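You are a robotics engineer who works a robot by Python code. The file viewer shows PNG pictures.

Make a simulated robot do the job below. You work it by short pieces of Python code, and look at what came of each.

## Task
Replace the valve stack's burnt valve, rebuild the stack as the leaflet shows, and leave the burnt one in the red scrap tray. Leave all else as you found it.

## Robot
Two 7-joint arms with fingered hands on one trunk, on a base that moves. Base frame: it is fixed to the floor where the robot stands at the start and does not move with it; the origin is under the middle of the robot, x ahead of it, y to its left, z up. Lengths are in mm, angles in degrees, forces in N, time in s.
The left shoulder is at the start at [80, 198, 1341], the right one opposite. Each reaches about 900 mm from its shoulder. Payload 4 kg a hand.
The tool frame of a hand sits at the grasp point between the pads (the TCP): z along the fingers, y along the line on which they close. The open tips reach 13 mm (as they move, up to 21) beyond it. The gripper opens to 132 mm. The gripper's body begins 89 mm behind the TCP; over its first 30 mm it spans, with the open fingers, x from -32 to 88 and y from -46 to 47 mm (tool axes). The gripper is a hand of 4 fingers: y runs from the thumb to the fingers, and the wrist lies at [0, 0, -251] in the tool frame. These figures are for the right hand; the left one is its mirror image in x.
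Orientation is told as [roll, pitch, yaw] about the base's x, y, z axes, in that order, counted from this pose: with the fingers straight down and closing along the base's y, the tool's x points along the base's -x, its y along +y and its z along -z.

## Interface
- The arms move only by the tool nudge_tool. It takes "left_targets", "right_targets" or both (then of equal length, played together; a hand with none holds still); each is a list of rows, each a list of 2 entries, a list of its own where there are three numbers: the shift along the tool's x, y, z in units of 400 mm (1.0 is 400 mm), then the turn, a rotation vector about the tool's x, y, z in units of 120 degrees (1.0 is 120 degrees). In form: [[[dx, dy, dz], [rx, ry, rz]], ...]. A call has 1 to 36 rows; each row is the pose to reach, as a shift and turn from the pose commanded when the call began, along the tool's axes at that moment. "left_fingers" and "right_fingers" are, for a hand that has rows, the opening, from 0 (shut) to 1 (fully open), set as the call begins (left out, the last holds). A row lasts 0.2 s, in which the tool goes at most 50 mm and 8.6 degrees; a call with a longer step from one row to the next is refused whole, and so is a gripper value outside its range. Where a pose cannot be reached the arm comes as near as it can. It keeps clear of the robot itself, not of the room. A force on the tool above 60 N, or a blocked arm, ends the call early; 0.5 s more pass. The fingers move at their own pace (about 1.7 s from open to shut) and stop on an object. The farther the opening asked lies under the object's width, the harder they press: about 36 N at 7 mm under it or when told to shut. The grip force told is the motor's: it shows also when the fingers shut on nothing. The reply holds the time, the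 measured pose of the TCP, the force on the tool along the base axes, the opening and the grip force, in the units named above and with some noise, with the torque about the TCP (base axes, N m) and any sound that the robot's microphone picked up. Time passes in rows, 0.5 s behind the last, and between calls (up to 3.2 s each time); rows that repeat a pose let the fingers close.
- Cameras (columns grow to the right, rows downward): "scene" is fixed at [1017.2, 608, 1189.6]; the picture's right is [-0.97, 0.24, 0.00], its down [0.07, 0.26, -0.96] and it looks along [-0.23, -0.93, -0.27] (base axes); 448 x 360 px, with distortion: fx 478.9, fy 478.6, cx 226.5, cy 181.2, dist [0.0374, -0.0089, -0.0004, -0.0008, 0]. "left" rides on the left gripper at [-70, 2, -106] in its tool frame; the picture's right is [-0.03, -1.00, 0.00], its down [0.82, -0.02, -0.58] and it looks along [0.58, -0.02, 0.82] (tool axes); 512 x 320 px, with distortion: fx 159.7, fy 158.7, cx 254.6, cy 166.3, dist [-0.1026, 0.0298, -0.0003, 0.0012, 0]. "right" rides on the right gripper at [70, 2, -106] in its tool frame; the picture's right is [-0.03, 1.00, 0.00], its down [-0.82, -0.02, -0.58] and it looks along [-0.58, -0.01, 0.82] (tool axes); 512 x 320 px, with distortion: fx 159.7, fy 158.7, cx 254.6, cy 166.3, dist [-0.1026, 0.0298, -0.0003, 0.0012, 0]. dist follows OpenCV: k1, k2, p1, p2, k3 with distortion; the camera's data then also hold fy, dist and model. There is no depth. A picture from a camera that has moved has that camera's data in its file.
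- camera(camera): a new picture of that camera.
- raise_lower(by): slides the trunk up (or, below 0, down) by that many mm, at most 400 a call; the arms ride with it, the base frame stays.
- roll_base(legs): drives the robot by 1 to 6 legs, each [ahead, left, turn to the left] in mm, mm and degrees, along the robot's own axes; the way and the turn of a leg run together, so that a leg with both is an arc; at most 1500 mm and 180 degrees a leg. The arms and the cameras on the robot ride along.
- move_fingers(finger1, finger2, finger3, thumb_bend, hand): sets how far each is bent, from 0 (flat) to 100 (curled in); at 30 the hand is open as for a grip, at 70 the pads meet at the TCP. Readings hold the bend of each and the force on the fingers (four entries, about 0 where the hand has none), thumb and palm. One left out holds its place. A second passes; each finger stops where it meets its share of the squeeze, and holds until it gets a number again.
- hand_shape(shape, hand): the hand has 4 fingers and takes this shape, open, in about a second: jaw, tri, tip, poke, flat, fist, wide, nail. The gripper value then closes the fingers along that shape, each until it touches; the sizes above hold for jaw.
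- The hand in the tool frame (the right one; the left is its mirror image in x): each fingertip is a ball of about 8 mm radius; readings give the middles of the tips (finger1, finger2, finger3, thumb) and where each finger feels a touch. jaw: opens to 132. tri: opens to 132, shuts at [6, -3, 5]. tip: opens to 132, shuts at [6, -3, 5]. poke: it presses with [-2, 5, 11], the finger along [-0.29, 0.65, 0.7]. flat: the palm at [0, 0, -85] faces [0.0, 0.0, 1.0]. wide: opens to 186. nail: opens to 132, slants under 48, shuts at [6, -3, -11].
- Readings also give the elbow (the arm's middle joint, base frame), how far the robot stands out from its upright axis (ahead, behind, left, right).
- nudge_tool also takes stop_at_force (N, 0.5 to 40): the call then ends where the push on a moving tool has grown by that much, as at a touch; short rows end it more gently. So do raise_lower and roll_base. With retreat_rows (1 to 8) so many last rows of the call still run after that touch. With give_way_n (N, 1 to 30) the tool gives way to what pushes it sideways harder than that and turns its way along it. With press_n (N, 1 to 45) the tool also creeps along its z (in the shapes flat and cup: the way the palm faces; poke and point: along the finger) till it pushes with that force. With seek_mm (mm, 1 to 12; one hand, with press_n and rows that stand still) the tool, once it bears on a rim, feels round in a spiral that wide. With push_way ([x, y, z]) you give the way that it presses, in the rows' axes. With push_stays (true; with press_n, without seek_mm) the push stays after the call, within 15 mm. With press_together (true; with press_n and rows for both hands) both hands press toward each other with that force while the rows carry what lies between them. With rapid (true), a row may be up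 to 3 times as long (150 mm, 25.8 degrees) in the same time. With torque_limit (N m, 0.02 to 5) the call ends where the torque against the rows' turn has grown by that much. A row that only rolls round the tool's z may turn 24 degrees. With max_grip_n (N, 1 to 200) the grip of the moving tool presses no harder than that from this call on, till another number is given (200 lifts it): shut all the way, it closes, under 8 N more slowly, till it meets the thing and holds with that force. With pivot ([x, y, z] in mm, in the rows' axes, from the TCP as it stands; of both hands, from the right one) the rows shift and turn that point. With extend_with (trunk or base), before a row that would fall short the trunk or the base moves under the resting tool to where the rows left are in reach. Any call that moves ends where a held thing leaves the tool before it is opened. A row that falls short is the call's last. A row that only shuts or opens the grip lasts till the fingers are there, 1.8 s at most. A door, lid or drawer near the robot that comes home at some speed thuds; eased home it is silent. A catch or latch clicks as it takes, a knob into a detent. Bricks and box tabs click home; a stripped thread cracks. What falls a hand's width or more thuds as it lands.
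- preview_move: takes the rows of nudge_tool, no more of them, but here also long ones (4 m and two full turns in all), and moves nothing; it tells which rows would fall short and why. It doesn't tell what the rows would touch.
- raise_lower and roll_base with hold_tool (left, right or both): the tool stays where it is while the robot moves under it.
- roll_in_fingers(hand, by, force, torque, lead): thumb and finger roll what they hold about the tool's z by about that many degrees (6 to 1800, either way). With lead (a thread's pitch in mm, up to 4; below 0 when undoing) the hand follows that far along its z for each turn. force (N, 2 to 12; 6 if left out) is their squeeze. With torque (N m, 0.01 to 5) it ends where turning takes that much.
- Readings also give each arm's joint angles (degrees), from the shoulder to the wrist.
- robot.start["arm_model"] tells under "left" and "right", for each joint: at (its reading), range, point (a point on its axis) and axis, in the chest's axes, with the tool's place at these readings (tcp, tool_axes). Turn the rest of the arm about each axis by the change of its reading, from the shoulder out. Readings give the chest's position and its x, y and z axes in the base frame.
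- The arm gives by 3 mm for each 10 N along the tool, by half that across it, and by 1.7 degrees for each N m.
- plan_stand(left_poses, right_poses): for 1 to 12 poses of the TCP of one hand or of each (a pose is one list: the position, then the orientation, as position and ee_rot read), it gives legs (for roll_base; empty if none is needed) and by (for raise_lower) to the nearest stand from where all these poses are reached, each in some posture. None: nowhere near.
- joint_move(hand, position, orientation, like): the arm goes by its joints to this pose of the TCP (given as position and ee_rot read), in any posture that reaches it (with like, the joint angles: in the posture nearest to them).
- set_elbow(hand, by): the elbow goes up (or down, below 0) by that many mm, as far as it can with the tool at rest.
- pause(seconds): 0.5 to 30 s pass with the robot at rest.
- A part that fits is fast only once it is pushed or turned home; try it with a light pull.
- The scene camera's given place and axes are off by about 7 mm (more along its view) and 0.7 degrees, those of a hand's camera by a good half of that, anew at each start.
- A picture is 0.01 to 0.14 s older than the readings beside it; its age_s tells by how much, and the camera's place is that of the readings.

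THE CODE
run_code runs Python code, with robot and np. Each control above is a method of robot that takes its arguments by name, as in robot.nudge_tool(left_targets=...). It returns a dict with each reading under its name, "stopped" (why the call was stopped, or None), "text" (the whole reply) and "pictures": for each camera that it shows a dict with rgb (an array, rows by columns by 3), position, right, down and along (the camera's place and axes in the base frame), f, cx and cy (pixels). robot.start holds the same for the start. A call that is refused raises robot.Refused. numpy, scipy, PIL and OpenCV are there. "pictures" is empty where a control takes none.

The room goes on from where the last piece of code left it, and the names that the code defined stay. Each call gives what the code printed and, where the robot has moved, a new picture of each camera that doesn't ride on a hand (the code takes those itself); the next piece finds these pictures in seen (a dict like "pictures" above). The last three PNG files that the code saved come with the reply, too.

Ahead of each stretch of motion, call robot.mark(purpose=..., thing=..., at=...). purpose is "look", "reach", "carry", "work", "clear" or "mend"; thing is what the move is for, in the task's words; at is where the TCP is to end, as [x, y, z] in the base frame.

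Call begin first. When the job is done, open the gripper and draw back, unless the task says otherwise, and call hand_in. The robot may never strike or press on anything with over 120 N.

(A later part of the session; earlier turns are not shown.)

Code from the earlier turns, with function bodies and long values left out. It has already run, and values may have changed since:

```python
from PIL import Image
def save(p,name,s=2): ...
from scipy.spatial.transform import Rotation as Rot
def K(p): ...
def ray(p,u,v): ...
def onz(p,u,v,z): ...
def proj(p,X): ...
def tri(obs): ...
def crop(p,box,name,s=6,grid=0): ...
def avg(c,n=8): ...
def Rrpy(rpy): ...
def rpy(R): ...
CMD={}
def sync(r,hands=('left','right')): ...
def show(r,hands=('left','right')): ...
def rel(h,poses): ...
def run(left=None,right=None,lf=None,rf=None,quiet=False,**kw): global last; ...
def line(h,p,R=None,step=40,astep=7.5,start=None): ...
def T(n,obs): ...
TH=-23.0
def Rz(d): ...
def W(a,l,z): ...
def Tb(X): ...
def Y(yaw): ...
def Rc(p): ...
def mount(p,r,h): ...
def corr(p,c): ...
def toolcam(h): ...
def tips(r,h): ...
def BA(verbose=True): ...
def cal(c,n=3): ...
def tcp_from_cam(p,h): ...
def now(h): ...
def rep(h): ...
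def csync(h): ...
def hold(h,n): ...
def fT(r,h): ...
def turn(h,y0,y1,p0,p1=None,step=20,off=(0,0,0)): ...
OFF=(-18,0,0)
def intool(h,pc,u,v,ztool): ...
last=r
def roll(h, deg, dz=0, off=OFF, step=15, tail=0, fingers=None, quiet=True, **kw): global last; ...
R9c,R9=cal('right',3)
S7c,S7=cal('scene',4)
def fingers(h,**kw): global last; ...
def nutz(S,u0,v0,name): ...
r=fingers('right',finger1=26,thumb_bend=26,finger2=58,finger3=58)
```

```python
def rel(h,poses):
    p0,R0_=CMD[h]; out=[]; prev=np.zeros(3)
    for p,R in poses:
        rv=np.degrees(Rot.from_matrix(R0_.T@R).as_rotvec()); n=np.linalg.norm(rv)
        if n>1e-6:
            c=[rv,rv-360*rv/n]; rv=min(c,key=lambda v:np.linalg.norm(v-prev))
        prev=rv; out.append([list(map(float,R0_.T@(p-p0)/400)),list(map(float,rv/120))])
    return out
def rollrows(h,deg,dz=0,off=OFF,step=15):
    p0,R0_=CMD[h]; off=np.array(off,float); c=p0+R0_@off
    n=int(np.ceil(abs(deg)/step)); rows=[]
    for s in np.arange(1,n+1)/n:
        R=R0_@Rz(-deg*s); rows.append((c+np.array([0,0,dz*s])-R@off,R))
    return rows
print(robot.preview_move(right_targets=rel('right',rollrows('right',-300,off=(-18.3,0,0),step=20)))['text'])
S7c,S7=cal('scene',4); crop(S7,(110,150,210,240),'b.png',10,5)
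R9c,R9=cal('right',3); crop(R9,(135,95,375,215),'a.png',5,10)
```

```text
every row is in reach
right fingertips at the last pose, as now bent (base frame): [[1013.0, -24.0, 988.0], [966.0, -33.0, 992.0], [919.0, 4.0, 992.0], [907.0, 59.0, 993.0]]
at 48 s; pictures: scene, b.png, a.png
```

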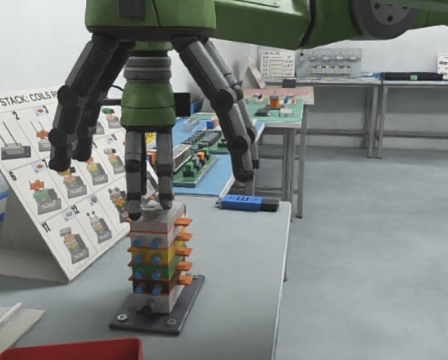

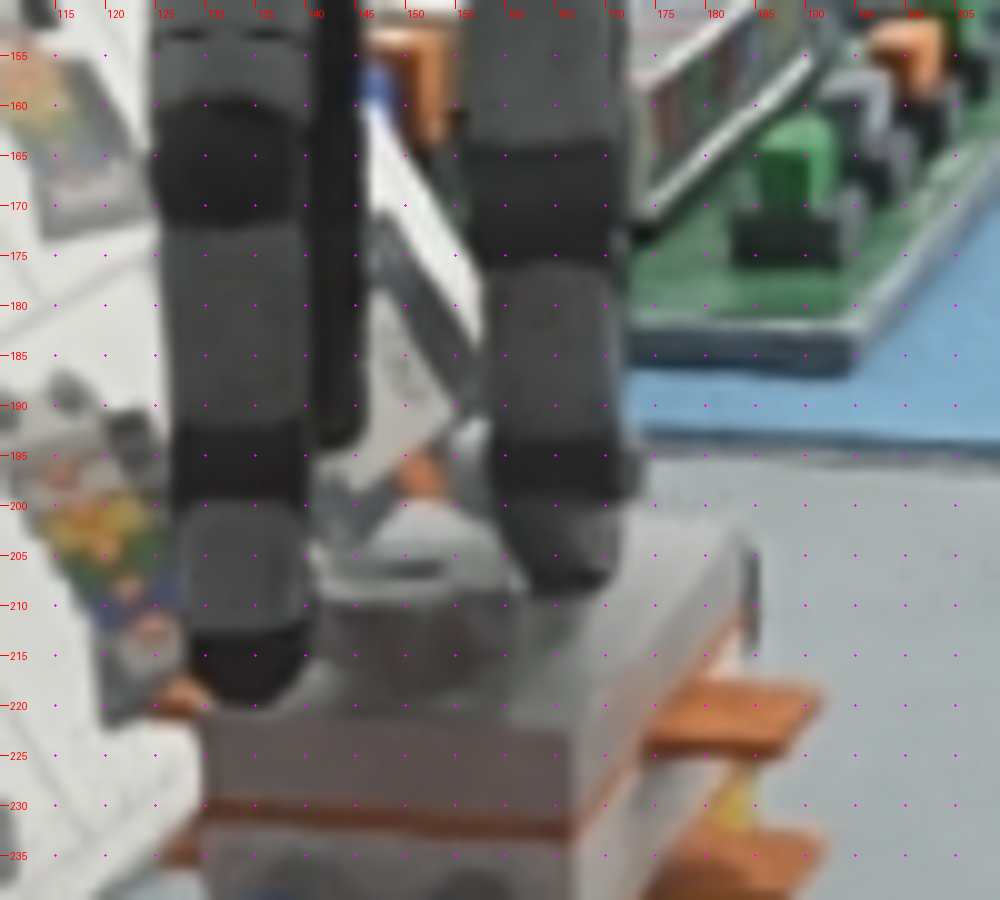

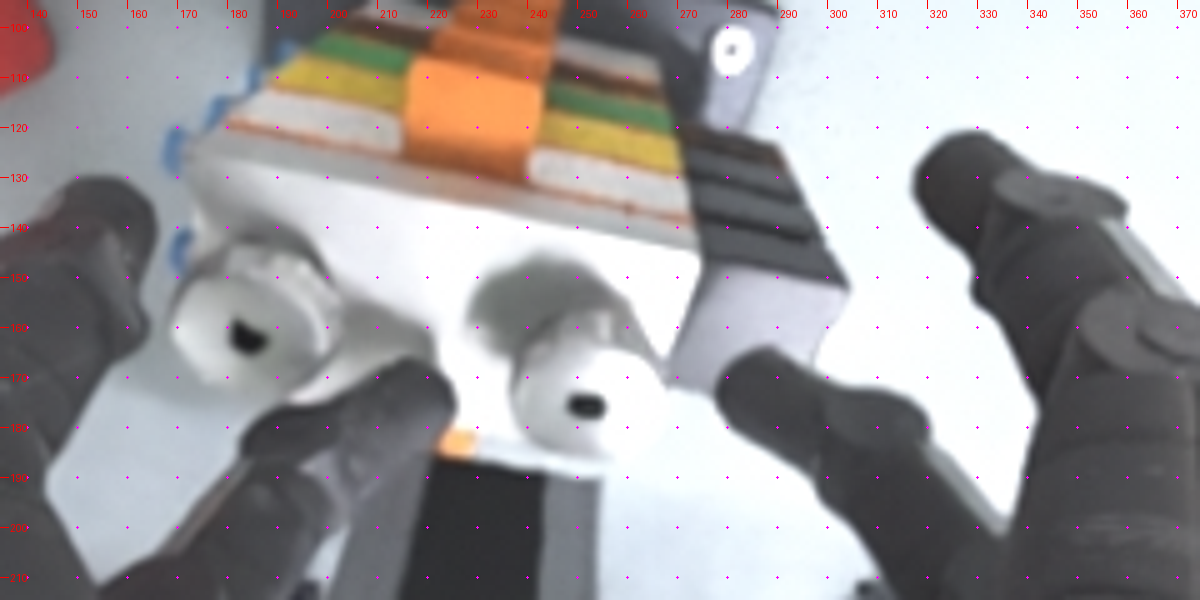

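```python
OFF=np.array([-18.2,0,0])
def back(h,deg,dz=0,lift=9,step=22,shift=(0,0,0)):
    rows=rollrows(h,deg,0,OFF,step); n=len(rows); out=[]
    p0,R0_=CMD[h]; c=p0+R0_@OFF
    # ease in and out
    w=np.ones(n+2); w[0]=w[-1]=0.3; w[1]=w[-2]=0.7; ss=np.cumsum(w)/w.sum()
    for i,s in enumerate(ss):
        b=min(1,(i+1)/1.5,(len(ss)-1-i)/2.5)
        R=R0_@Rz(-deg*s); out.append((c+np.array([0,0,dz*s+lift*b])+np.array(shift)*s-R@OFF,R))
    return run(**{h:out},rapid=True,quiet=True)
def stroke(h,deg,dz,step=17,tail=2,**kw):
    n=int(np.ceil(abs(deg)/step)); p0,R0_=CMD[h]; c=p0+R0_@OFF
    w=np.ones(n+2); w[0]=w[-1]=0.3; w[1]=w[-2]=0.7; ss=np.cumsum(w)/w.sum(); out=[]
    for s in ss:
        R=R0_@Rz(-deg*s); out.append((c+np.array([0,0,dz*s])-R@OFF,R))
    return run(**{h:out+[out[-1]]*tail},rapid=True,quiet=True,**kw)
def brief(r,h='right',tag=''):
    p,R=CMD[h]; pm,Rm=now(h)
    print(tag,'t',r['t'],r['stopped'],'cmd',Tb(p+R@OFF),'meas',Tb(pm+Rm@OFF),'yaw',round(rep(h)[1][2],1),'F',fT(r,h),'T',r[h+'_ft_torque'],'ff',r[h+'_finger forces'][:4],'touch',r.get(h+'_touch'),[r[k] for k in r if 'sound' in k or 'heard' in k])
r=back('right',-300); brief(r,tag='back'); print(r['right_fingertips'],r['right_joint angles'])
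R9c,R9=cal('right',2); crop(R9,(195,105,315,215),'a.png',8,5)
S7c,S7=cal('scene',4); crop(S7,(120,160,200,240),'b.png',12,5)
```

```text
back t 52.0 None cmd [ -2.41 -33.34 998.  ] meas [ -3.12 -32.87 996.58] yaw -104.9 F [0.32 0.79 0.6 ] T [-0.02, 0.03, -0.02] ff [0.0, 0.1, 0.0, 0.0] touch None []
[[19.5, 78.0, 3.2], [-17.4, 28.7, 5.2], [-18.2, -29.2, 4.7], [17.9, -78.9, 3.1]] [-27.2, 24.9, 15.5, 70.6, 123.0, 144.1, 164.1]
at 52 s; pictures: scene, a.png, b.png
```

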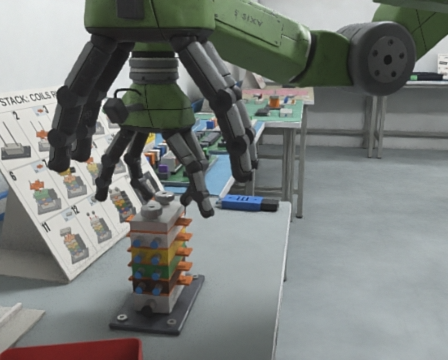

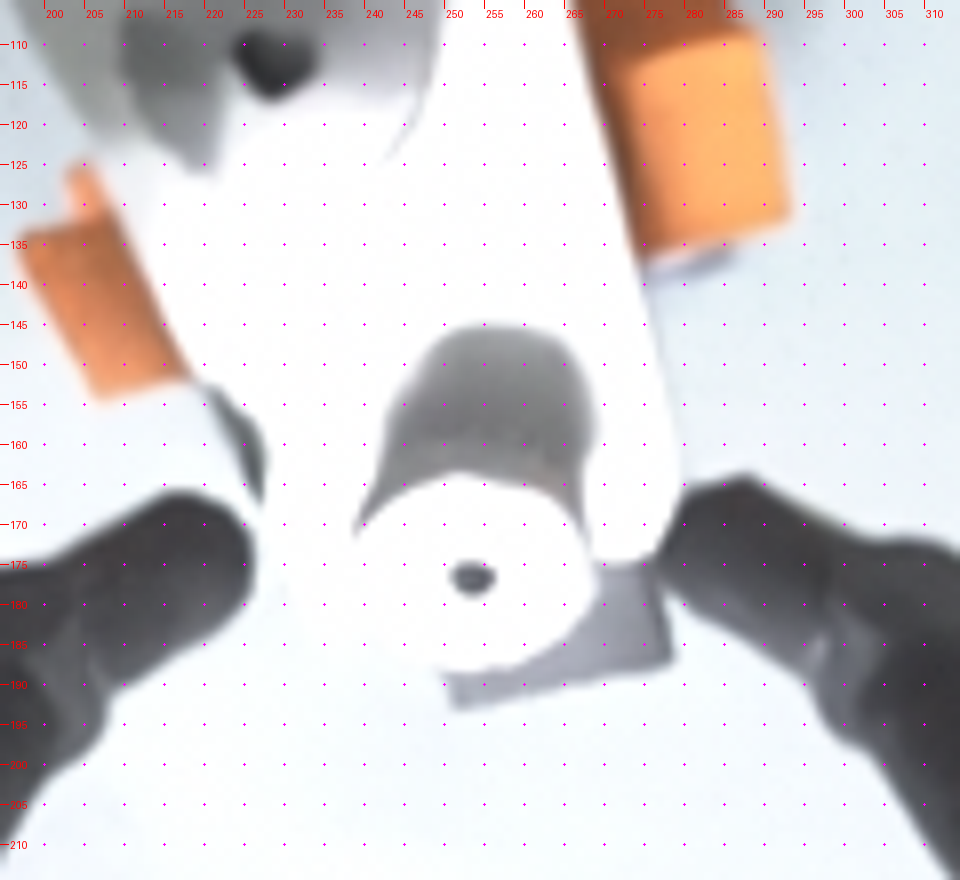

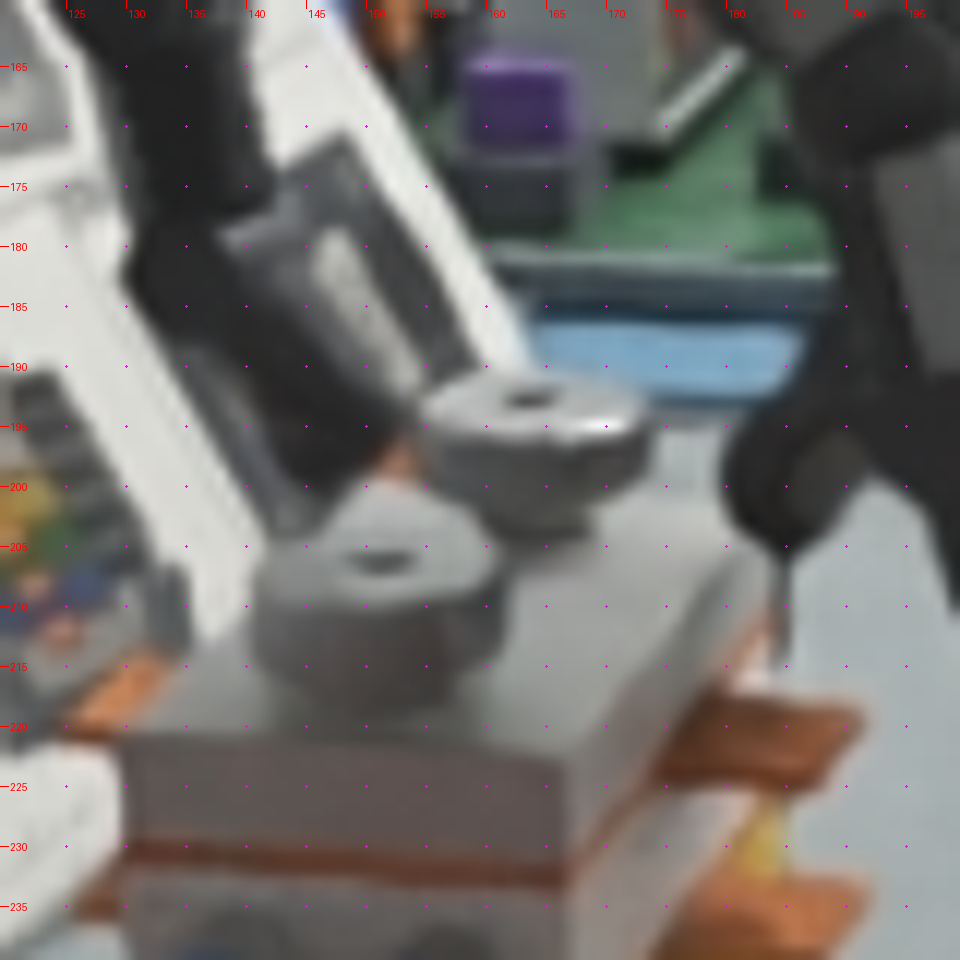

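```python
def shiftcmd(h,d):
    # fold a small shift (table axes) into the next rows
    return Rz(TH)@np.array(d,float)
def stroke(h,deg,dz,step=17,tail=2,shift=(0,0,0),**kw):
    n=int(np.ceil(abs(deg)/step)); p0,R0_=CMD[h]; c=p0+R0_@OFF
    w=np.ones(n+2); w[0]=w[-1]=0.3; w[1]=w[-2]=0.7; ss=np.cumsum(w)/w.sum(); out=[]
    for s in ss:
        R=R0_@Rz(-deg*s); out.append((c+np.array([0,0,dz*s])+Rz(TH)@np.array(shift,float)*min(1,4*s)-R@OFF,R))
    return run(**{h:out+[out[-1]]*tail},rapid=True,quiet=True,**kw)
r=fingers('right',finger2=75,finger3=75); brief(r,tag='close'); print(r['right_fingertips'])
r=stroke('right',340,1.0,shift=(0.9,0,0),tail=3,torque_limit=0.9); brief(r,tag='stroke'); print(r['right_joint angles'])
R9c,R9=cal('right',1); crop(R9,(195,105,315,215),'a.png',8,5)
S7c,S7=cal('scene',2); crop(S7,(120,160,200,240),'b.png',12,5)
```

```text
close t 53.2 None cmd [ -2.41 -33.34 998.  ] meas [ -3.57 -32.79 996.61] yaw -104.8 F [-0.13  0.14  0.28] T [-0.04, 0.04, -0.04] ff [0.1, 7.2, 8.4, 0.0] touch [None, [-17.6, 14.9, 4.9], [-17.4, -10.4, 5.4], None] []
[[19.5, 78.0, 3.2], [-17.6, 19.9, 4.5], [-18.2, -15.8, 5.4], [17.9, -80.8, 1.6]]
stroke t 58.2 None cmd [ -1.51 -33.34 999.  ] meas [ -3.   -31.38 998.66] yaw -124.8 F [-3.5   2.25  0.64] T [0.01, 0.02, -0.1] ff [0.1, 6.4, 10.2, 0.0] touch [None, [-17.8, 12.7, 5.2], [-19.6, -11.5, 4.9], None] []
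[-26.3, 11.7, 59.6, 25.7, 139.5, 120.3, -160.9]
at 58 s; pictures: scene, a.png, b.png
```

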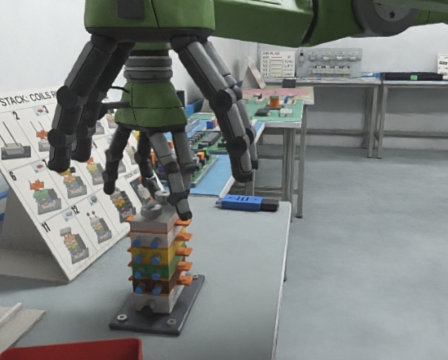

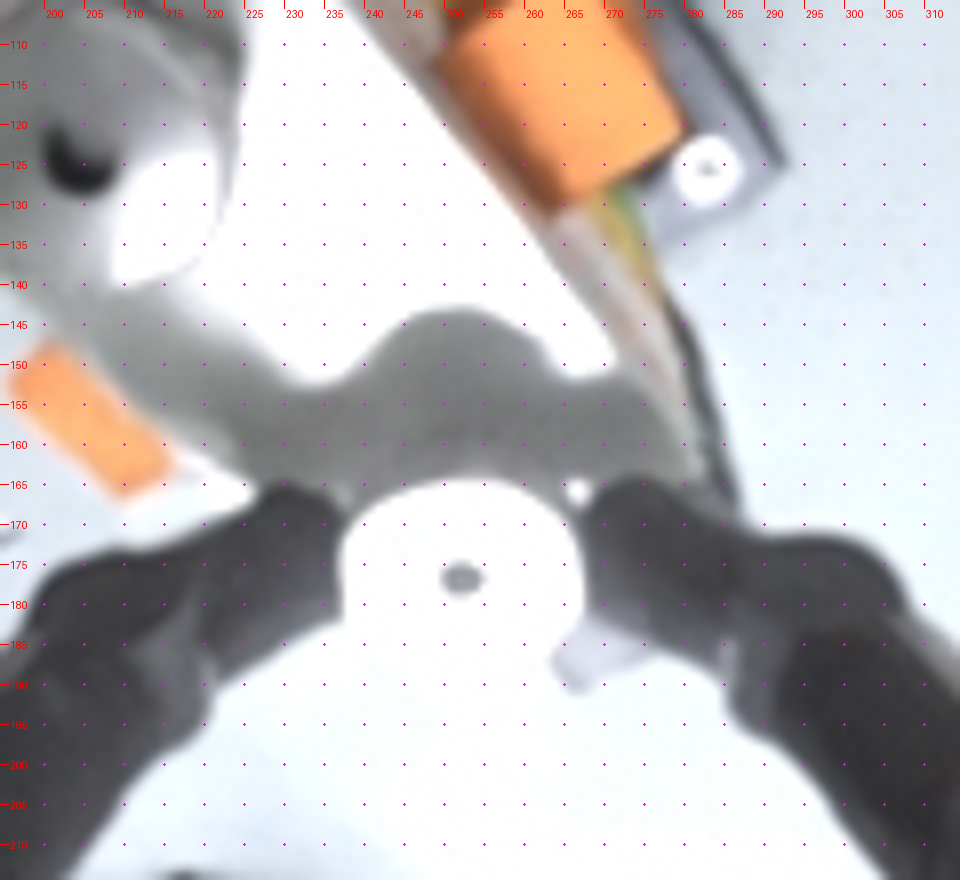

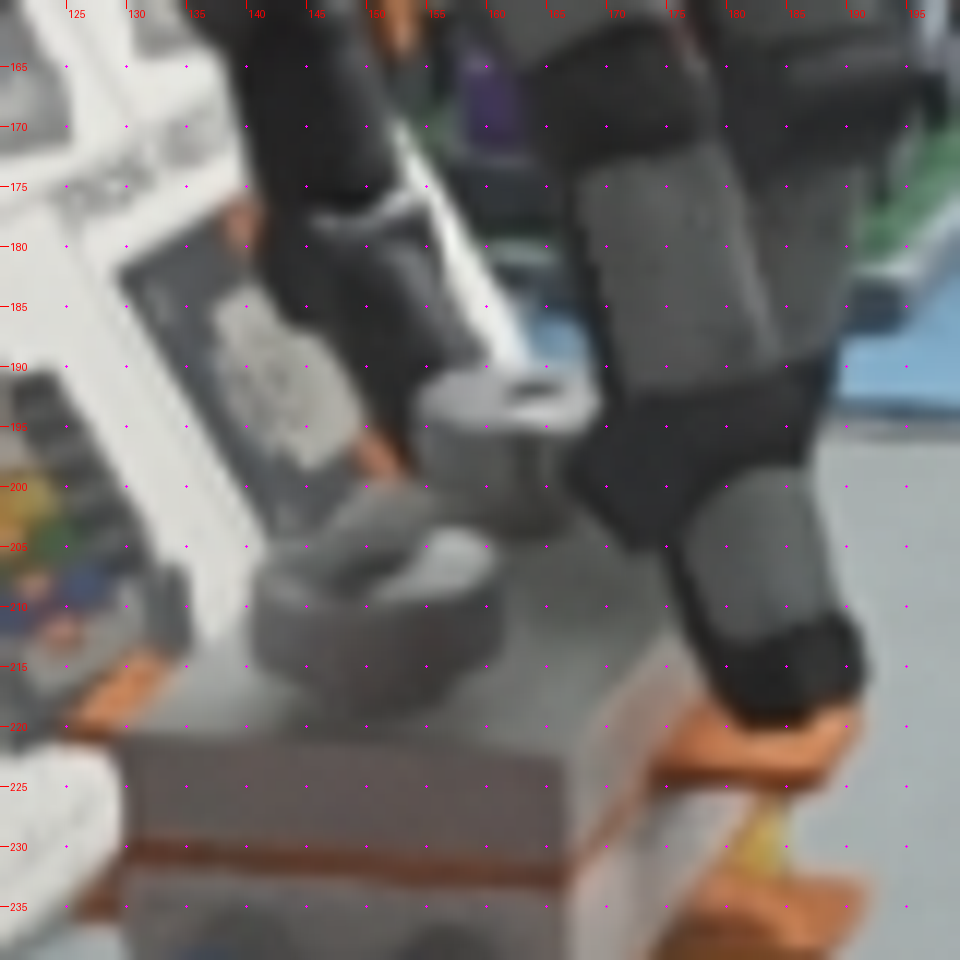

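```python
def gripoff(r,h='right'):
    t=r.get(h+'_touch'); ft=r[h+'_fingertips']
    ys=[(ft[1][1]+ft[2][1])/2]
    if t and t[1] and t[2]: ys.append((t[1][1]+t[2][1])/2)
    return float(np.mean(ys))
def stroke(h,deg,dz,step=18,tail=3,pull=0,ey=0,**kw):
    n=int(np.ceil(abs(deg)/step)); p0,R0_=CMD[h]; o=OFF+[0,ey,0]; c=p0+R0_@o
    w=np.ones(n+2); w[0]=w[-1]=0.3; w[1]=w[-2]=0.7; ss=np.cumsum(w)/w.sum(); out=[]
    for i,s in enumerate(ss):
        R=R0_@Rz(-deg*s); out.append((c+np.array([0,0,dz*s+pull*max(0,(i-len(ss)+4)/3)])-R@o,R))
    return run(**{h:out+[out[-1]]*tail},rapid=True,quiet=True,**kw)
AX=W(-1.3,-33.3,0)   # nut axis in commanded coordinates
zg=999.0
def undo_cycle(AX,zg,deg=340):
    h='right'
    fingers(h,finger2=58,finger3=58)
    c=CMD[h][0]+CMD[h][1]@OFF; d=np.array([AX[0]-c[0],AX[1]-c[1],0])
    r=back(h,-deg,dz=zg-c[2],shift=d)
    r=fingers(h,finger2=75,finger3=75); ey=gripoff(r)
    if min(r['right_finger forces'][1:3])<3: print('weak grip',r['right_finger forces'])
    r=stroke(h,deg,deg/360,pull=1.5,ey=np.clip(ey,-2.5,2.5)*0.8,torque_limit=0.9); brief(r,tag='ey %.1f'%ey)
    return r
for k in range(2):
    r=undo_cycle(AX,zg); zg+=340/360
    if r['stopped'] or fT(r,'right')[2]>-1.3: break
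S7c,S7=cal('scene',2); crop(S7,(120,160,200,240),'b.png',12,5)
```

```text
ey -0.9 t 69.4 None cmd [  -1.4   -33.52 1001.44] meas [ -0.34 -33.08 999.5 ] yaw -124.6 F [2.3  1.57 0.49] T [0.0, -0.05, -0.01] ff [0.1, 10.3, 9.2, 0.0] touch [None, [-19.0, 12.4, 5.7], [-17.6, -14.2, 5.8], None] []
at 69 s; pictures: scene, b.png
```

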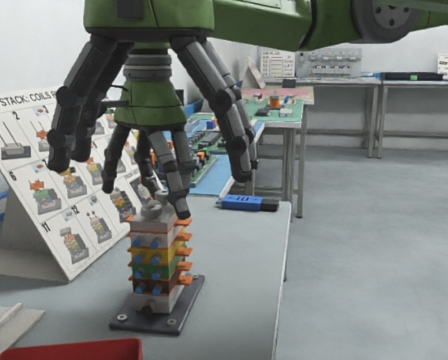

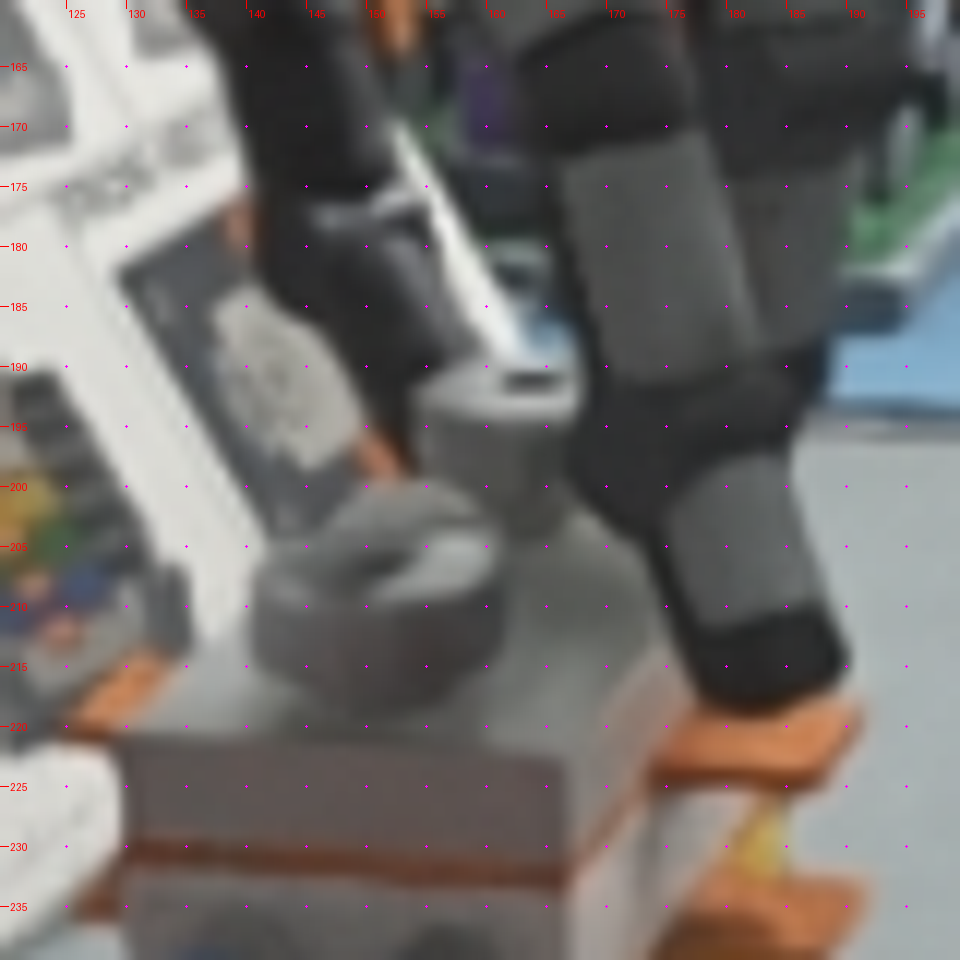

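```python
p,R=CMD['right']
r=run(right=line('right',p+[0,0,3],step=1.5)+[(p+[0,0,3],R)]*3,quiet=True); brief(r,tag='pull')
S7c,S7=cal('scene',2); crop(S7,(120,160,200,240),'b.png',12,5)
```

```text
pull t 70.5 None cmd [  -1.4   -33.52 1004.44] meas [  -0.55  -31.29 1001.5 ] yaw -124.9 F [ 1.53  1.43 -3.81] T [0.04, -0.06, -0.04] ff [0.0, 9.0, 9.0, 0.0] touch [None, [-19.5, 11.2, 4.9], [-18.1, -13.6, 5.4], None] []
at 71 s; pictures: scene, b.png
```

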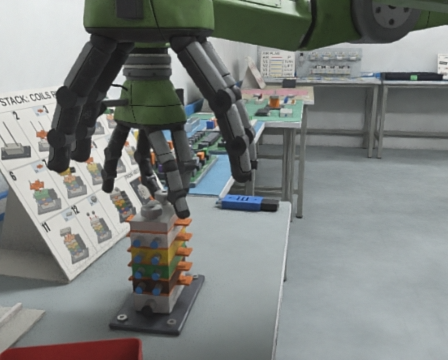

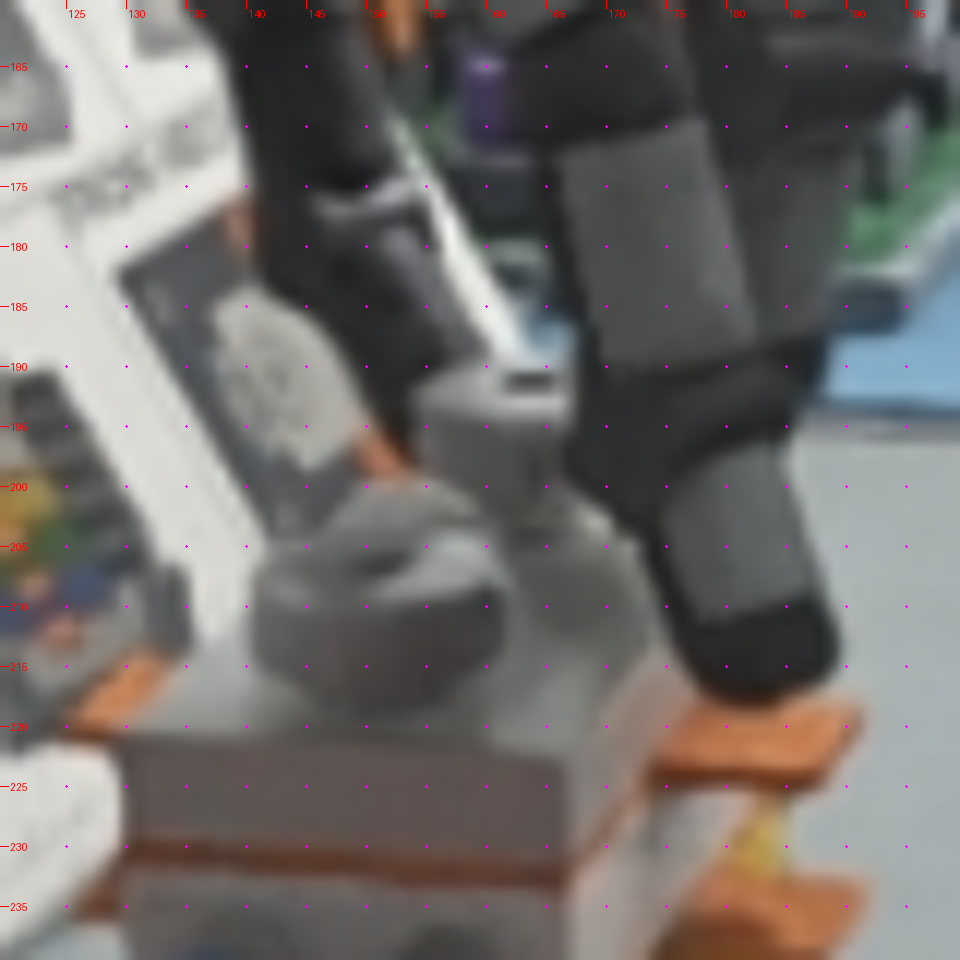

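```python
def undo_cycle(AX,zg,deg=340,pull=4.0):
    h='right'
    fingers(h,finger2=58,finger3=58)
    c=CMD[h][0]+CMD[h][1]@OFF; d=np.array([AX[0]-c[0],AX[1]-c[1],0])
    r=back(h,-deg,dz=zg-c[2],shift=d)
    r=fingers(h,finger2=75,finger3=75); ey=gripoff(r)
    if min(r['right_finger forces'][1:3])<3: print('weak grip',r['right_finger forces'])
    r=stroke(h,deg,deg/360,pull=pull,ey=np.clip(ey,-2.5,2.5)*0.6,torque_limit=0.9); brief(r,tag='ey %.1f'%ey)
    return r
zg+=0.7; turns=(210+340*2)/360
SS=[]
for k in range(3):
    r=undo_cycle(AX,zg); zg+=340/360; turns+=340/360
    SS.append(avg('scene',1))
    if r['stopped'] or fT(r,'right')[2]>-1.3: break
print(turns)
def strip(ps,box,name,s=10):
    ims=[]
    for p in ps:
        crop(p,box,'_t.png',s,5); ims.append(np.array(Image.open('_t.png')))
    import os; os.remove('_t.png')
    Image.fromarray(np.hstack(ims)).save(name)
strip(SS,(140,175,185,225),'b.png')
```

```text
ey -0.6 t 81.7 None cmd [  -1.36  -33.42 1005.59] meas [  -0.7   -31.66 1002.75] yaw -125.0 F [-1.54  0.32 -5.19] T [0.09, -0.1, -0.03] ff [0.0, 9.3, 10.6, 0.0] touch [None, [-18.8, 12.0, 4.9], [-17.6, -12.9, 4.7], None] []
ey 0.1 t 92.8 None cmd [  -1.29  -33.29 1006.53] meas [  -1.59  -31.35 1005.76] yaw -124.9 F [-0.11 -0.07 -0.2 ] T [-0.01, 0.01, -0.01] ff [0.1, 9.5, 9.5, 0.1] touch [None, [-18.9, 13.4, 4.7], [-18.3, -12.4, 5.9], None] []
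4.361111111111112
at 93 s; pictures: scene, b.png
```

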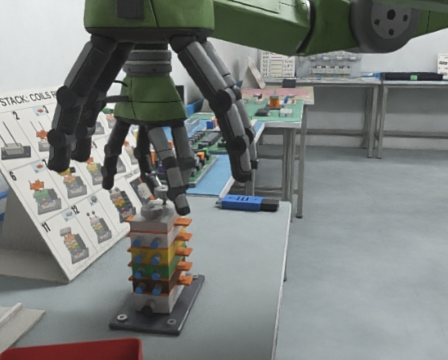

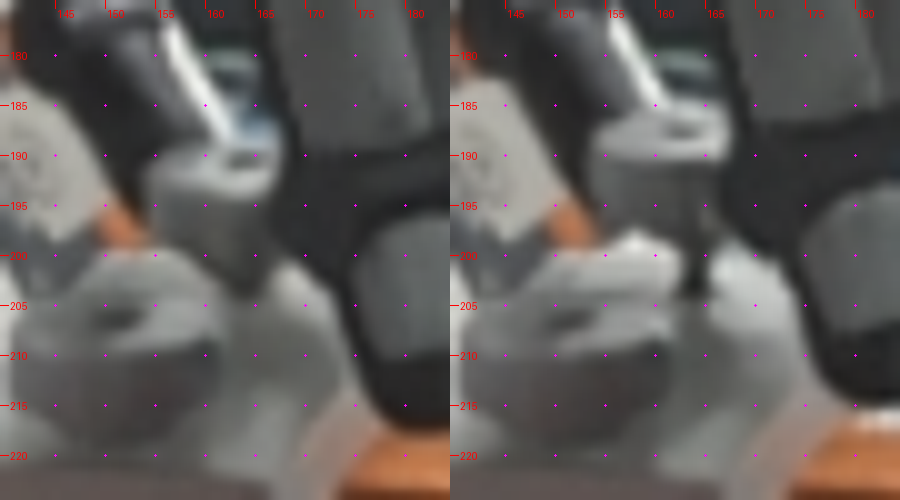

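```python
from scipy.interpolate import PchipInterpolator
def yawof(R,ref):
    y=rpy(R)[2]-TH; return y+360*np.round((ref-y)/360)
def path(h,wps,y0,off=(0,0,0),vmax=40,amax=8.3,ease=True,vend=None):
    # wps: (a,l,z,yaw) of the tool point off; starts at the commanded pose whose yaw is about y0
    p0,R0_=CMD[h]; off=np.array(off,float); y0=yawof(R0_,y0)
    Q=np.array([list(Tb(p0+R0_@off))+[y0]]+[list(w) for w in wps],float)
    d=np.maximum(np.linalg.norm(np.diff(Q[:,:3],axis=0),axis=1)/vmax,np.abs(np.diff(Q[:,3]))/amax)+1e-6
    u=np.concatenate([[0],np.cumsum(d)]); f=PchipInterpolator(u,Q); uu=np.linspace(0,u[-1],800); q=f(uu)
    tcp=np.array([W(*x[:3])-Y(x[3])@off for x in q])
    c=np.concatenate([[0],np.cumsum(np.maximum(np.linalg.norm(np.diff(tcp,axis=0),axis=1)/vmax,np.abs(np.diff(q[:,3]))/amax))])
    n=int(np.ceil(c[-1]+(1.8 if ease else 0))); w=np.ones(n)
    if ease and n>=4: w[0]=w[-1]=.35; w[1]=w[-2]=.75
    ss=np.cumsum(w)/w.sum(); dR=R0_@Y(y0).T; rv=Rot.from_matrix(dR).as_rotvec(); rows=[]
    for s in ss:
        x=f(np.interp(s*c[-1],c,uu)); R=Rot.from_rotvec(rv*(1-s)).as_matrix()@Y(x[3]); rows.append((W(*x[:3])-R@off,R))
    return rows
RodS=avg('scene',1)
robot.mark(purpose='carry',thing='right thumb nut',at=(W(-75,-125,867)-Y(90)@OFF).tolist())
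rows=path('right',[(-1.3,-33.3,1020,235),(-1.3,-33.3,1030,228),(-60,-115,1020,150),(-75,-125,940,105),(-75,-125,878,90)],235,OFF,vmax=35)
print(len(rows)); print(robot.preview_move(right_targets=rel('right',rows))['text'])
for p,R in rows:
    t=[Tb(p+R@np.array(x)) for x in last['right_fingertips']]; print(Tb(p+R@OFF).round(),round(yawof(R,160)),np.round(t[0]),np.round(t[3]))
```

```text
20
every row is in reach
right fingertips at the last pose, as now bent (base frame): [[754.0, -73.0, 874.0], [823.0, -63.0, 872.0], [856.0, -77.0, 872.0], [899.0, -134.0, 873.0]]
[  -1.  -33. 1019.] 235 [  84.  -47. 1015.] [ -46.   42. 1016.]
[  -1.  -33. 1030.] 229 [  82.  -55. 1026.] [ -39.   46. 1027.]
[  -2.  -35. 1030.] 221 [  77.  -69. 1027.] [ -28.   49. 1027.]
[  -6.  -40. 1030.] 213 [  68.  -85. 1026.] [ -20.   46. 1027.]
[ -12.  -49. 1029.] 205 [  55. -104. 1026.] [ -13.   38. 1027.]
[ -19.  -60. 1028.] 197 [  40. -124. 1025.] [  -8.   27. 1026.]
[ -27.  -72. 1027.] 188 [  22. -143. 1024.] [  -3.   13. 1025.]
[ -35.  -84. 1026.] 180 [   3. -162. 1023.] [  -0.   -4. 1024.]
[ -44.  -95. 1025.] 172 [ -17. -178. 1022.] [   3.  -21. 1022.]
[ -51. -105. 1023.] 164 [ -36. -190. 1020.] [   5.  -38. 1021.]
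[ -57. -112. 1021.] 156 [ -55. -199. 1018.] [   8.  -54. 1019.]
[ -61. -116. 1019.] 147 [ -71. -202. 1016.] [  12.  -68. 1016.]
[ -65. -119. 1012.] 139 [ -87. -202. 1009.] [  14.  -81. 1009.]
[ -69. -121. 1000.] 131 [-103. -201.  997.] [ 15. -96. 997.]
[ -72. -123.  984.] 123 [-117. -197.  981.] [  15. -110.  981.]
[ -74. -124.  965.] 115 [-129. -191.  962.] [  13. -124.  962.]
[ -75. -125.  944.] 106 [-139. -183.  941.] [  12. -137.  941.]
[ -75. -125.  916.] 98 [-147. -173.  913.] [   9. -149.  913.]
[ -75. -125.  890.] 93 [-151. -166.  887.] [   6. -157.  887.]
[ -75. -125.  878.] 90 [-153. -163.  875.] [   5. -161.  875.]
at 93 s; pictures: scene
```

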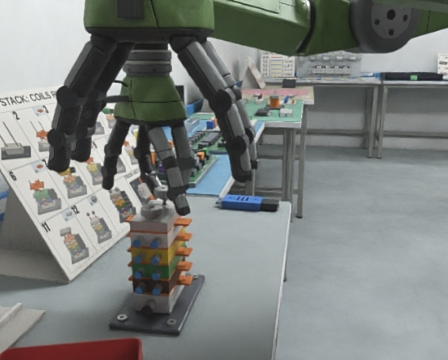

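```python
r=run(right=rows,quiet=True); brief(r,tag='over')
RA_c,RA=cal('right',2)
p,R=CMD['right']; pre=(p.copy(),R.copy())
r=run(right=line('right',p-[0,0,16],step=2),stop_at_force=2.5,quiet=True); brief(r,tag='down'); print(r['text'][:200])
RB_c,RB=cal('right',2); strip([RA,RB],(205,125,300,215),'a.png',7)
S8c,S8=cal('scene',4); crop(S8,(130,180,190,230),'b.png',16,5)
```

```text
over t 97.2 None cmd [ -75. -125.  878.] meas [ -76.05 -123.65  877.16] yaw 90.3 F [ 0.37  0.16 -0.7 ] T [0.02, -0.03, -0.01] ff [0.0, 9.3, 9.3, 0.1] touch [None, [-19.1, 12.6, 4.9], [-18.1, -11.7, 5.8], None] []
down t 99.5 stopped in row 8 (right hand): the force on the tool changed by as much as was asked; the commanded pose now lies on the row's line, as far along as the tool got cmd [ -74.76 -124.6   865.76] meas [ -75.35 -122.98  865.58] yaw 89.9 F [ 0.5  0.1 -0.3] T [0.01, -0.03, 0.04] ff [0.1, 9.8, 9.8, 0.0] touch [None, [-18.6, 12.8, 4.4], [-18.2, -12.4, 5.2], None] []
t: 99.5
left_position: [975.5, 218.4, 1101.9]
left_ee_rot: [0.1, 0.1, -114.1]
left_contact_force: [0.5, -0.3, 1.0]
left_ft_torque: [-0.02, -0.01, 0.01]
left_width: 131.9
left_finger_force: 0.0
left_sh
at 99 s; pictures: scene, a.png, b.png
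```

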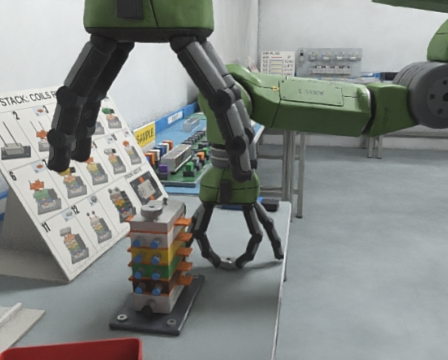

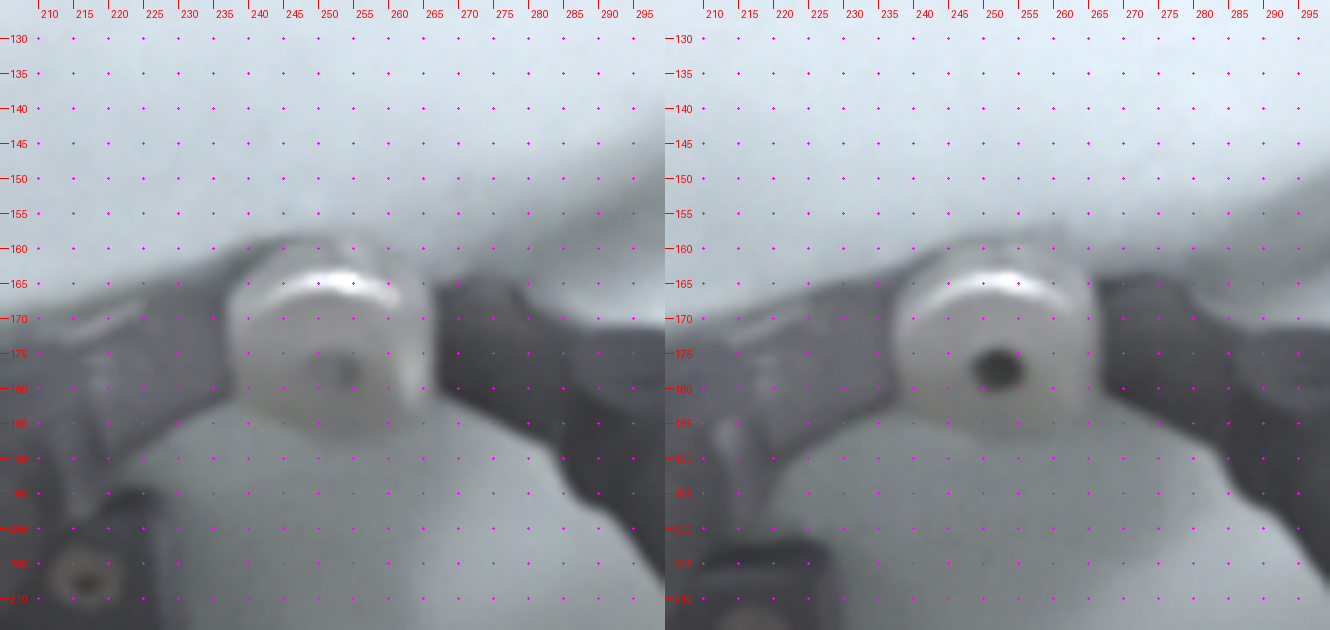

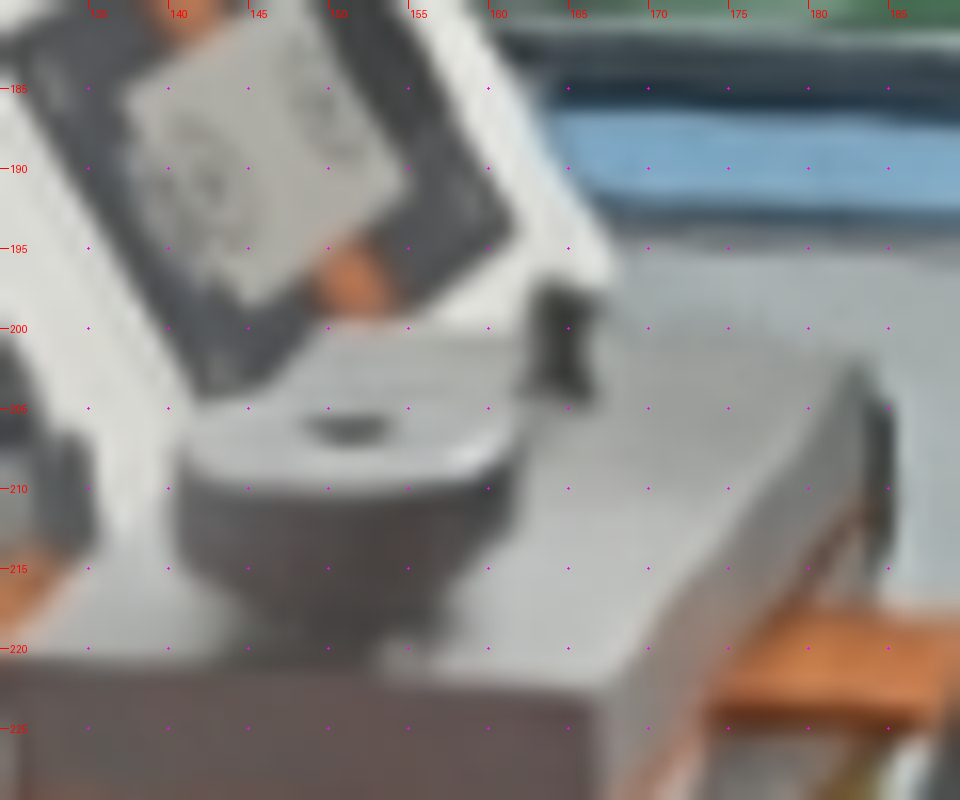

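```python
def run(left=None,right=None,lf=None,rf=None,quiet=True,**kw):
    global last
    a={}
    if left is not None and right is not None:
        n=max(len(left),len(right)); left=left+[left[-1]]*(n-len(left)); right=right+[right[-1]]*(n-len(right))
    if left is not None: a['left_targets']=rel('left',left)
    if right is not None: a['right_targets']=rel('right',right)
    if lf is not None: a['left_fingers']=float(lf)
    if rf is not None: a['right_fingers']=float(rf)
    r=robot.nudge_tool(**a,**kw); last=r
    for h,x in (('left',left),('right',right)):
        if x is None: continue
        if r['stopped']:
            pm=(np.array(r[h+'_position'])+now(h)[0])/2-BIAS[h]; Rm=Rrpy(r[h+'_ee_rot']); best=None
            import re; m=re.search(r'row (\d+)',r['stopped']); k=int(m.group(1)) if m else len(x)
            seq=[CMD[h]]+x
            for i in range(max(0,k-5),min(k,len(x))):
                (pa,Ra),(pb,Rb)=seq[i],seq[i+1]; rv=Rot.from_matrix(Rb@Ra.T).as_rotvec()
                for s in np.linspace(0,1,21):
                    pp=pa+(pb-pa)*s; RR=Rot.from_rotvec(rv*s).as_matrix()@Ra
                    e=np.linalg.norm(pp-pm)**2+(np.degrees(Rot.from_matrix(RR@Rm.T).magnitude())*3)**2
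                    if best is None or e<best[0]: best=(e,pp,RR)
            CMD[h]=(best[1],best[2])
            if best[0]>25: print('far from row line',best[0]); CMD[h]=(pm,Rm)
        else: CMD[h]=(x[-1][0].copy(),x[-1][1].copy())
        if 'press_n' in kw or 'give_way_n' in kw: CMD[h]=((np.array(r[h+'_position'])+now(h)[0])/2-BIAS[h],Rrpy(r[h+'_ee_rot']))
    if not quiet: show(r)
    for k in r:
        if 'sound' in k or 'heard' in k: print('  SOUND',r[k])
    return r
BIAS={'right':Rz(TH)@np.array([-0.5,1.3,-0.7]),'left':np.zeros(3)}
CMD['right']=(W(-75,-125,866.0)-Y(90)@OFF,Y(90))
NUT1=dict(pos=(-75,-125,866.0),px=(252,177.4))
robot.mark(purpose='reach',thing='left thumb nut',at=(W(-1,22.9,998.5)-Y(-105)@OFF).tolist())
rows=hold('right',2)+path('right',[(-75,-125,900,88),(-65,-105,1015,30),(-12,5,1028,-70),(-1,22.9,1016,-102),(-1,22.9,998.5,-105)],90,OFF,vmax=40)
print(len(rows)); print(robot.preview_move(right_targets=rel('right',rows))['text'])
for p,R in rows: print(Tb(p+R@OFF).round(),round(yawof(R,0)),[np.round(Tb(p+R@np.array(x))) for x in [(18,45,5),(18,-45,5)]])
```

```text
29
every row is in reach
right fingertips at the last pose, as now bent (base frame): [[1050.0, 17.0, 993.0], [980.0, 26.0, 991.0], [952.0, 48.0, 991.0], [925.0, 114.0, 994.0]]
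[ -75. -125.  866.] 90 [array([-120., -161.,  861.]), array([ -30., -161.,  861.])]
[ -75. -125.  866.] 90 [array([-120., -161.,  861.]), array([ -30., -161.,  861.])]
[ -75. -125.  880.] 89 [array([-120., -161.,  875.]), array([ -30., -162.,  875.])]
[ -75. -125.  908.] 87 [array([-122., -159.,  903.]), array([ -32., -164.,  903.])]
[ -74. -123.  941.] 79 [array([-125., -150.,  936.]), array([ -37., -167.,  936.])]
[ -73. -121.  963.] 71 [array([-127., -141.,  958.]), array([ -42., -170.,  958.])]
[ -72. -118.  979.] 63 [array([-128., -130.,  974.]), array([ -48., -171.,  974.])]
[ -70. -116.  992.] 55 [array([-128., -120.,  987.]), array([ -54., -171.,  987.])]
[ -69. -113. 1003.] 47 [array([-126., -108.,  998.]), array([ -61., -170.,  998.])]
[ -67. -109. 1010.] 39 [array([-124.,  -97., 1005.]), array([ -67., -167., 1005.])]
[ -65. -105. 1015.] 31 [array([-119.,  -86., 1010.]), array([ -73., -163., 1010.])]
[ -63. -101. 1017.] 23 [array([-114.,  -73., 1012.]), array([ -79., -156., 1012.])]
[ -60.  -94. 1019.] 15 [array([-106.,  -60., 1014.]), array([ -83., -147., 1014.])]
[ -56.  -86. 1020.] 7 [array([ -98.,  -46., 1015.]), array([ -87., -135., 1015.])]
[ -52.  -77. 1022.] -1 [array([ -87.,  -31., 1017.]), array([ -89., -121., 1017.])]
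[ -47.  -67. 1023.] -9 [array([ -76.,  -17., 1018.]), array([ -90., -106., 1018.])]
[ -42.  -56. 1024.] -17 [array([ -64.,   -3., 1019.]), array([ -90.,  -89., 1019.])]
[ -37.  -46. 1025.] -25 [array([ -51.,   10., 1020.]), array([ -89.,  -71., 1020.])]
[ -32.  -35. 1026.] -33 [array([ -38.,   23., 1021.]), array([ -87.,  -53., 1021.])]
[ -27.  -25. 1027.] -41 [array([ -25.,   33., 1022.]), array([ -84.,  -35., 1022.])]
[ -22.  -15. 1027.] -49 [array([ -12.,   42., 1022.]), array([ -80.,  -17., 1022.])]
[ -18.   -6. 1028.] -57 [array([   0.,   49., 1023.]), array([ -75.,   -0., 1023.])]
[ -14.    1. 1028.] -65 [array([  11.,   53., 1023.]), array([ -70.,   15., 1023.])]
[ -11.    7. 1028.] -73 [array([  22.,   55., 1023.]), array([ -64.,   29., 1023.])]
[  -7.   13. 1027.] -81 [array([  32.,   56., 1022.]), array([ -57.,   42., 1022.])]
[  -4.   18. 1025.] -89 [array([  41.,   55., 1020.]), array([ -49.,   54., 1020.])]
[  -2.   22. 1020.] -97 [array([  48.,   52., 1015.]), array([ -42.,   64., 1015.])]
[  -1.   23. 1012.] -103 [array([  51.,   48., 1007.]), array([ -37.,   68., 1007.])]
[ -1.  23. 998.] -105 [array([ 52.,  46., 994.]), array([-35.,  70., 994.])]
at 99 s; pictures: scene
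```

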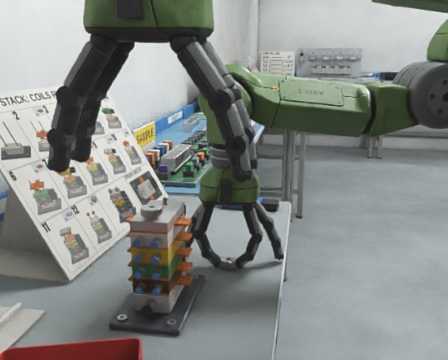

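```python
r=run(right=rows,rf=0.29); brief(r,tag='at nut'); print(r['right_fingertips'],r['right_joint angles'])
RA_c,RA=cal('right',2); crop(RA,(205,125,300,215),'a.png',10,5)
```

```text
at nut t 107.0 None cmd [ -1.   22.9 998.5] meas [  -0.48   23.18 1000.82] yaw -104.8 F [ 0.5  0.1 -0.1] T [-0.02, -0.01, 0.03] ff [0.0, 0.1, 0.1, 0.0] touch None []
[[18.2, 26.9, 4.9], [-18.4, 26.2, 4.8], [-17.1, -27.1, 4.8], [18.2, -26.2, 5.2]] [-32.5, 34.9, 5.6, 67.8, 127.3, 138.4, 173.5]
at 107 s; pictures: scene, a.png
```

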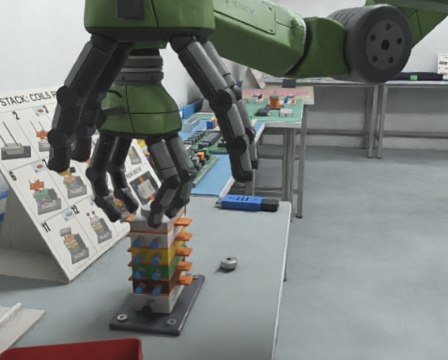

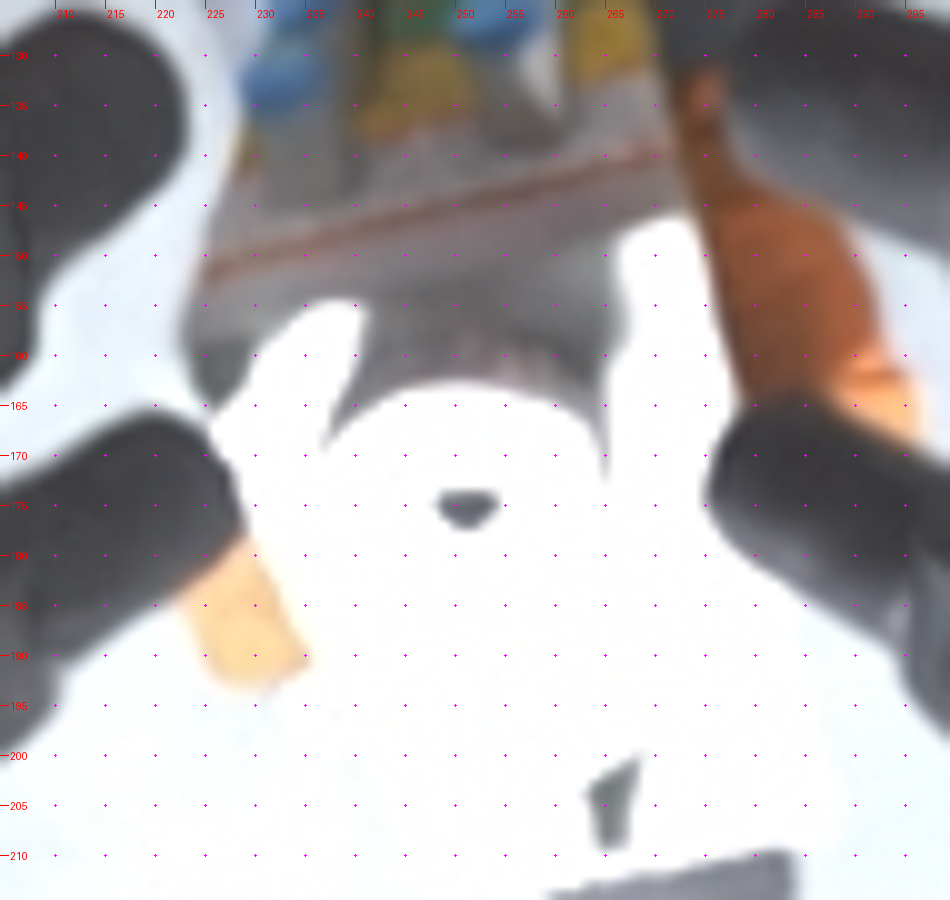

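```python
robot.mark(purpose='work',thing='left thumb nut',at=CMD['right'][0].tolist())
p,R=CMD['right']
r=run(right=[(p-[0,0,1.0],R)]*8,rf=0.0); brief(r,tag='close'); print(r['right_finger_force'],r['right_fingertips'])
if min(r['right_finger forces'][1:3])<20:
    r=robot.pause(seconds=0.7); last=r; brief(r,tag='wait')
ey=gripoff(r)
if min(r['right_finger forces'][1:3])>20:
    r=stroke('right',340,0.94,step=14,ey=np.clip(ey,-2,2)*0.6,torque_limit=0.9); brief(r,tag='stroke'); print(r['right_joint angles'])
S7=avg('scene',1); crop(S7,(120,160,200,240),'b.png',12,5)
```

```text
close t 109.0 None cmd [ -1.   22.9 997.5] meas [ -1.1   23.85 999.8 ] yaw -104.8 F [ 0.14  0.09 -0.15] T [0.06, 0.0, -0.04] ff [0.1, 23.1, 23.6, 0.2] touch [None, [-17.8, 12.7, 3.1], [-17.7, -12.0, 4.1], None] []
35.9 [[17.6, 5.6, 4.0], [-18.3, 16.0, 3.8], [-18.5, -17.1, 4.3], [17.5, -2.8, 4.1]]
stroke t 115.1 None cmd [ -1.01  22.88 998.44] meas [  -1.49   22.03 1007.64] yaw -124.6 F [-3.57  0.4   4.92] T [0.0, 0.2, -0.07] ff [0.1, 30.8, 34.7, 0.0] touch [None, [-16.5, 13.4, 11.9], [-16.1, -13.4, 11.4], None] []
[-31.9, 21.1, 47.2, 30.7, 137.7, 122.6, -157.0]
at 115 s; pictures: scene, b.png
```

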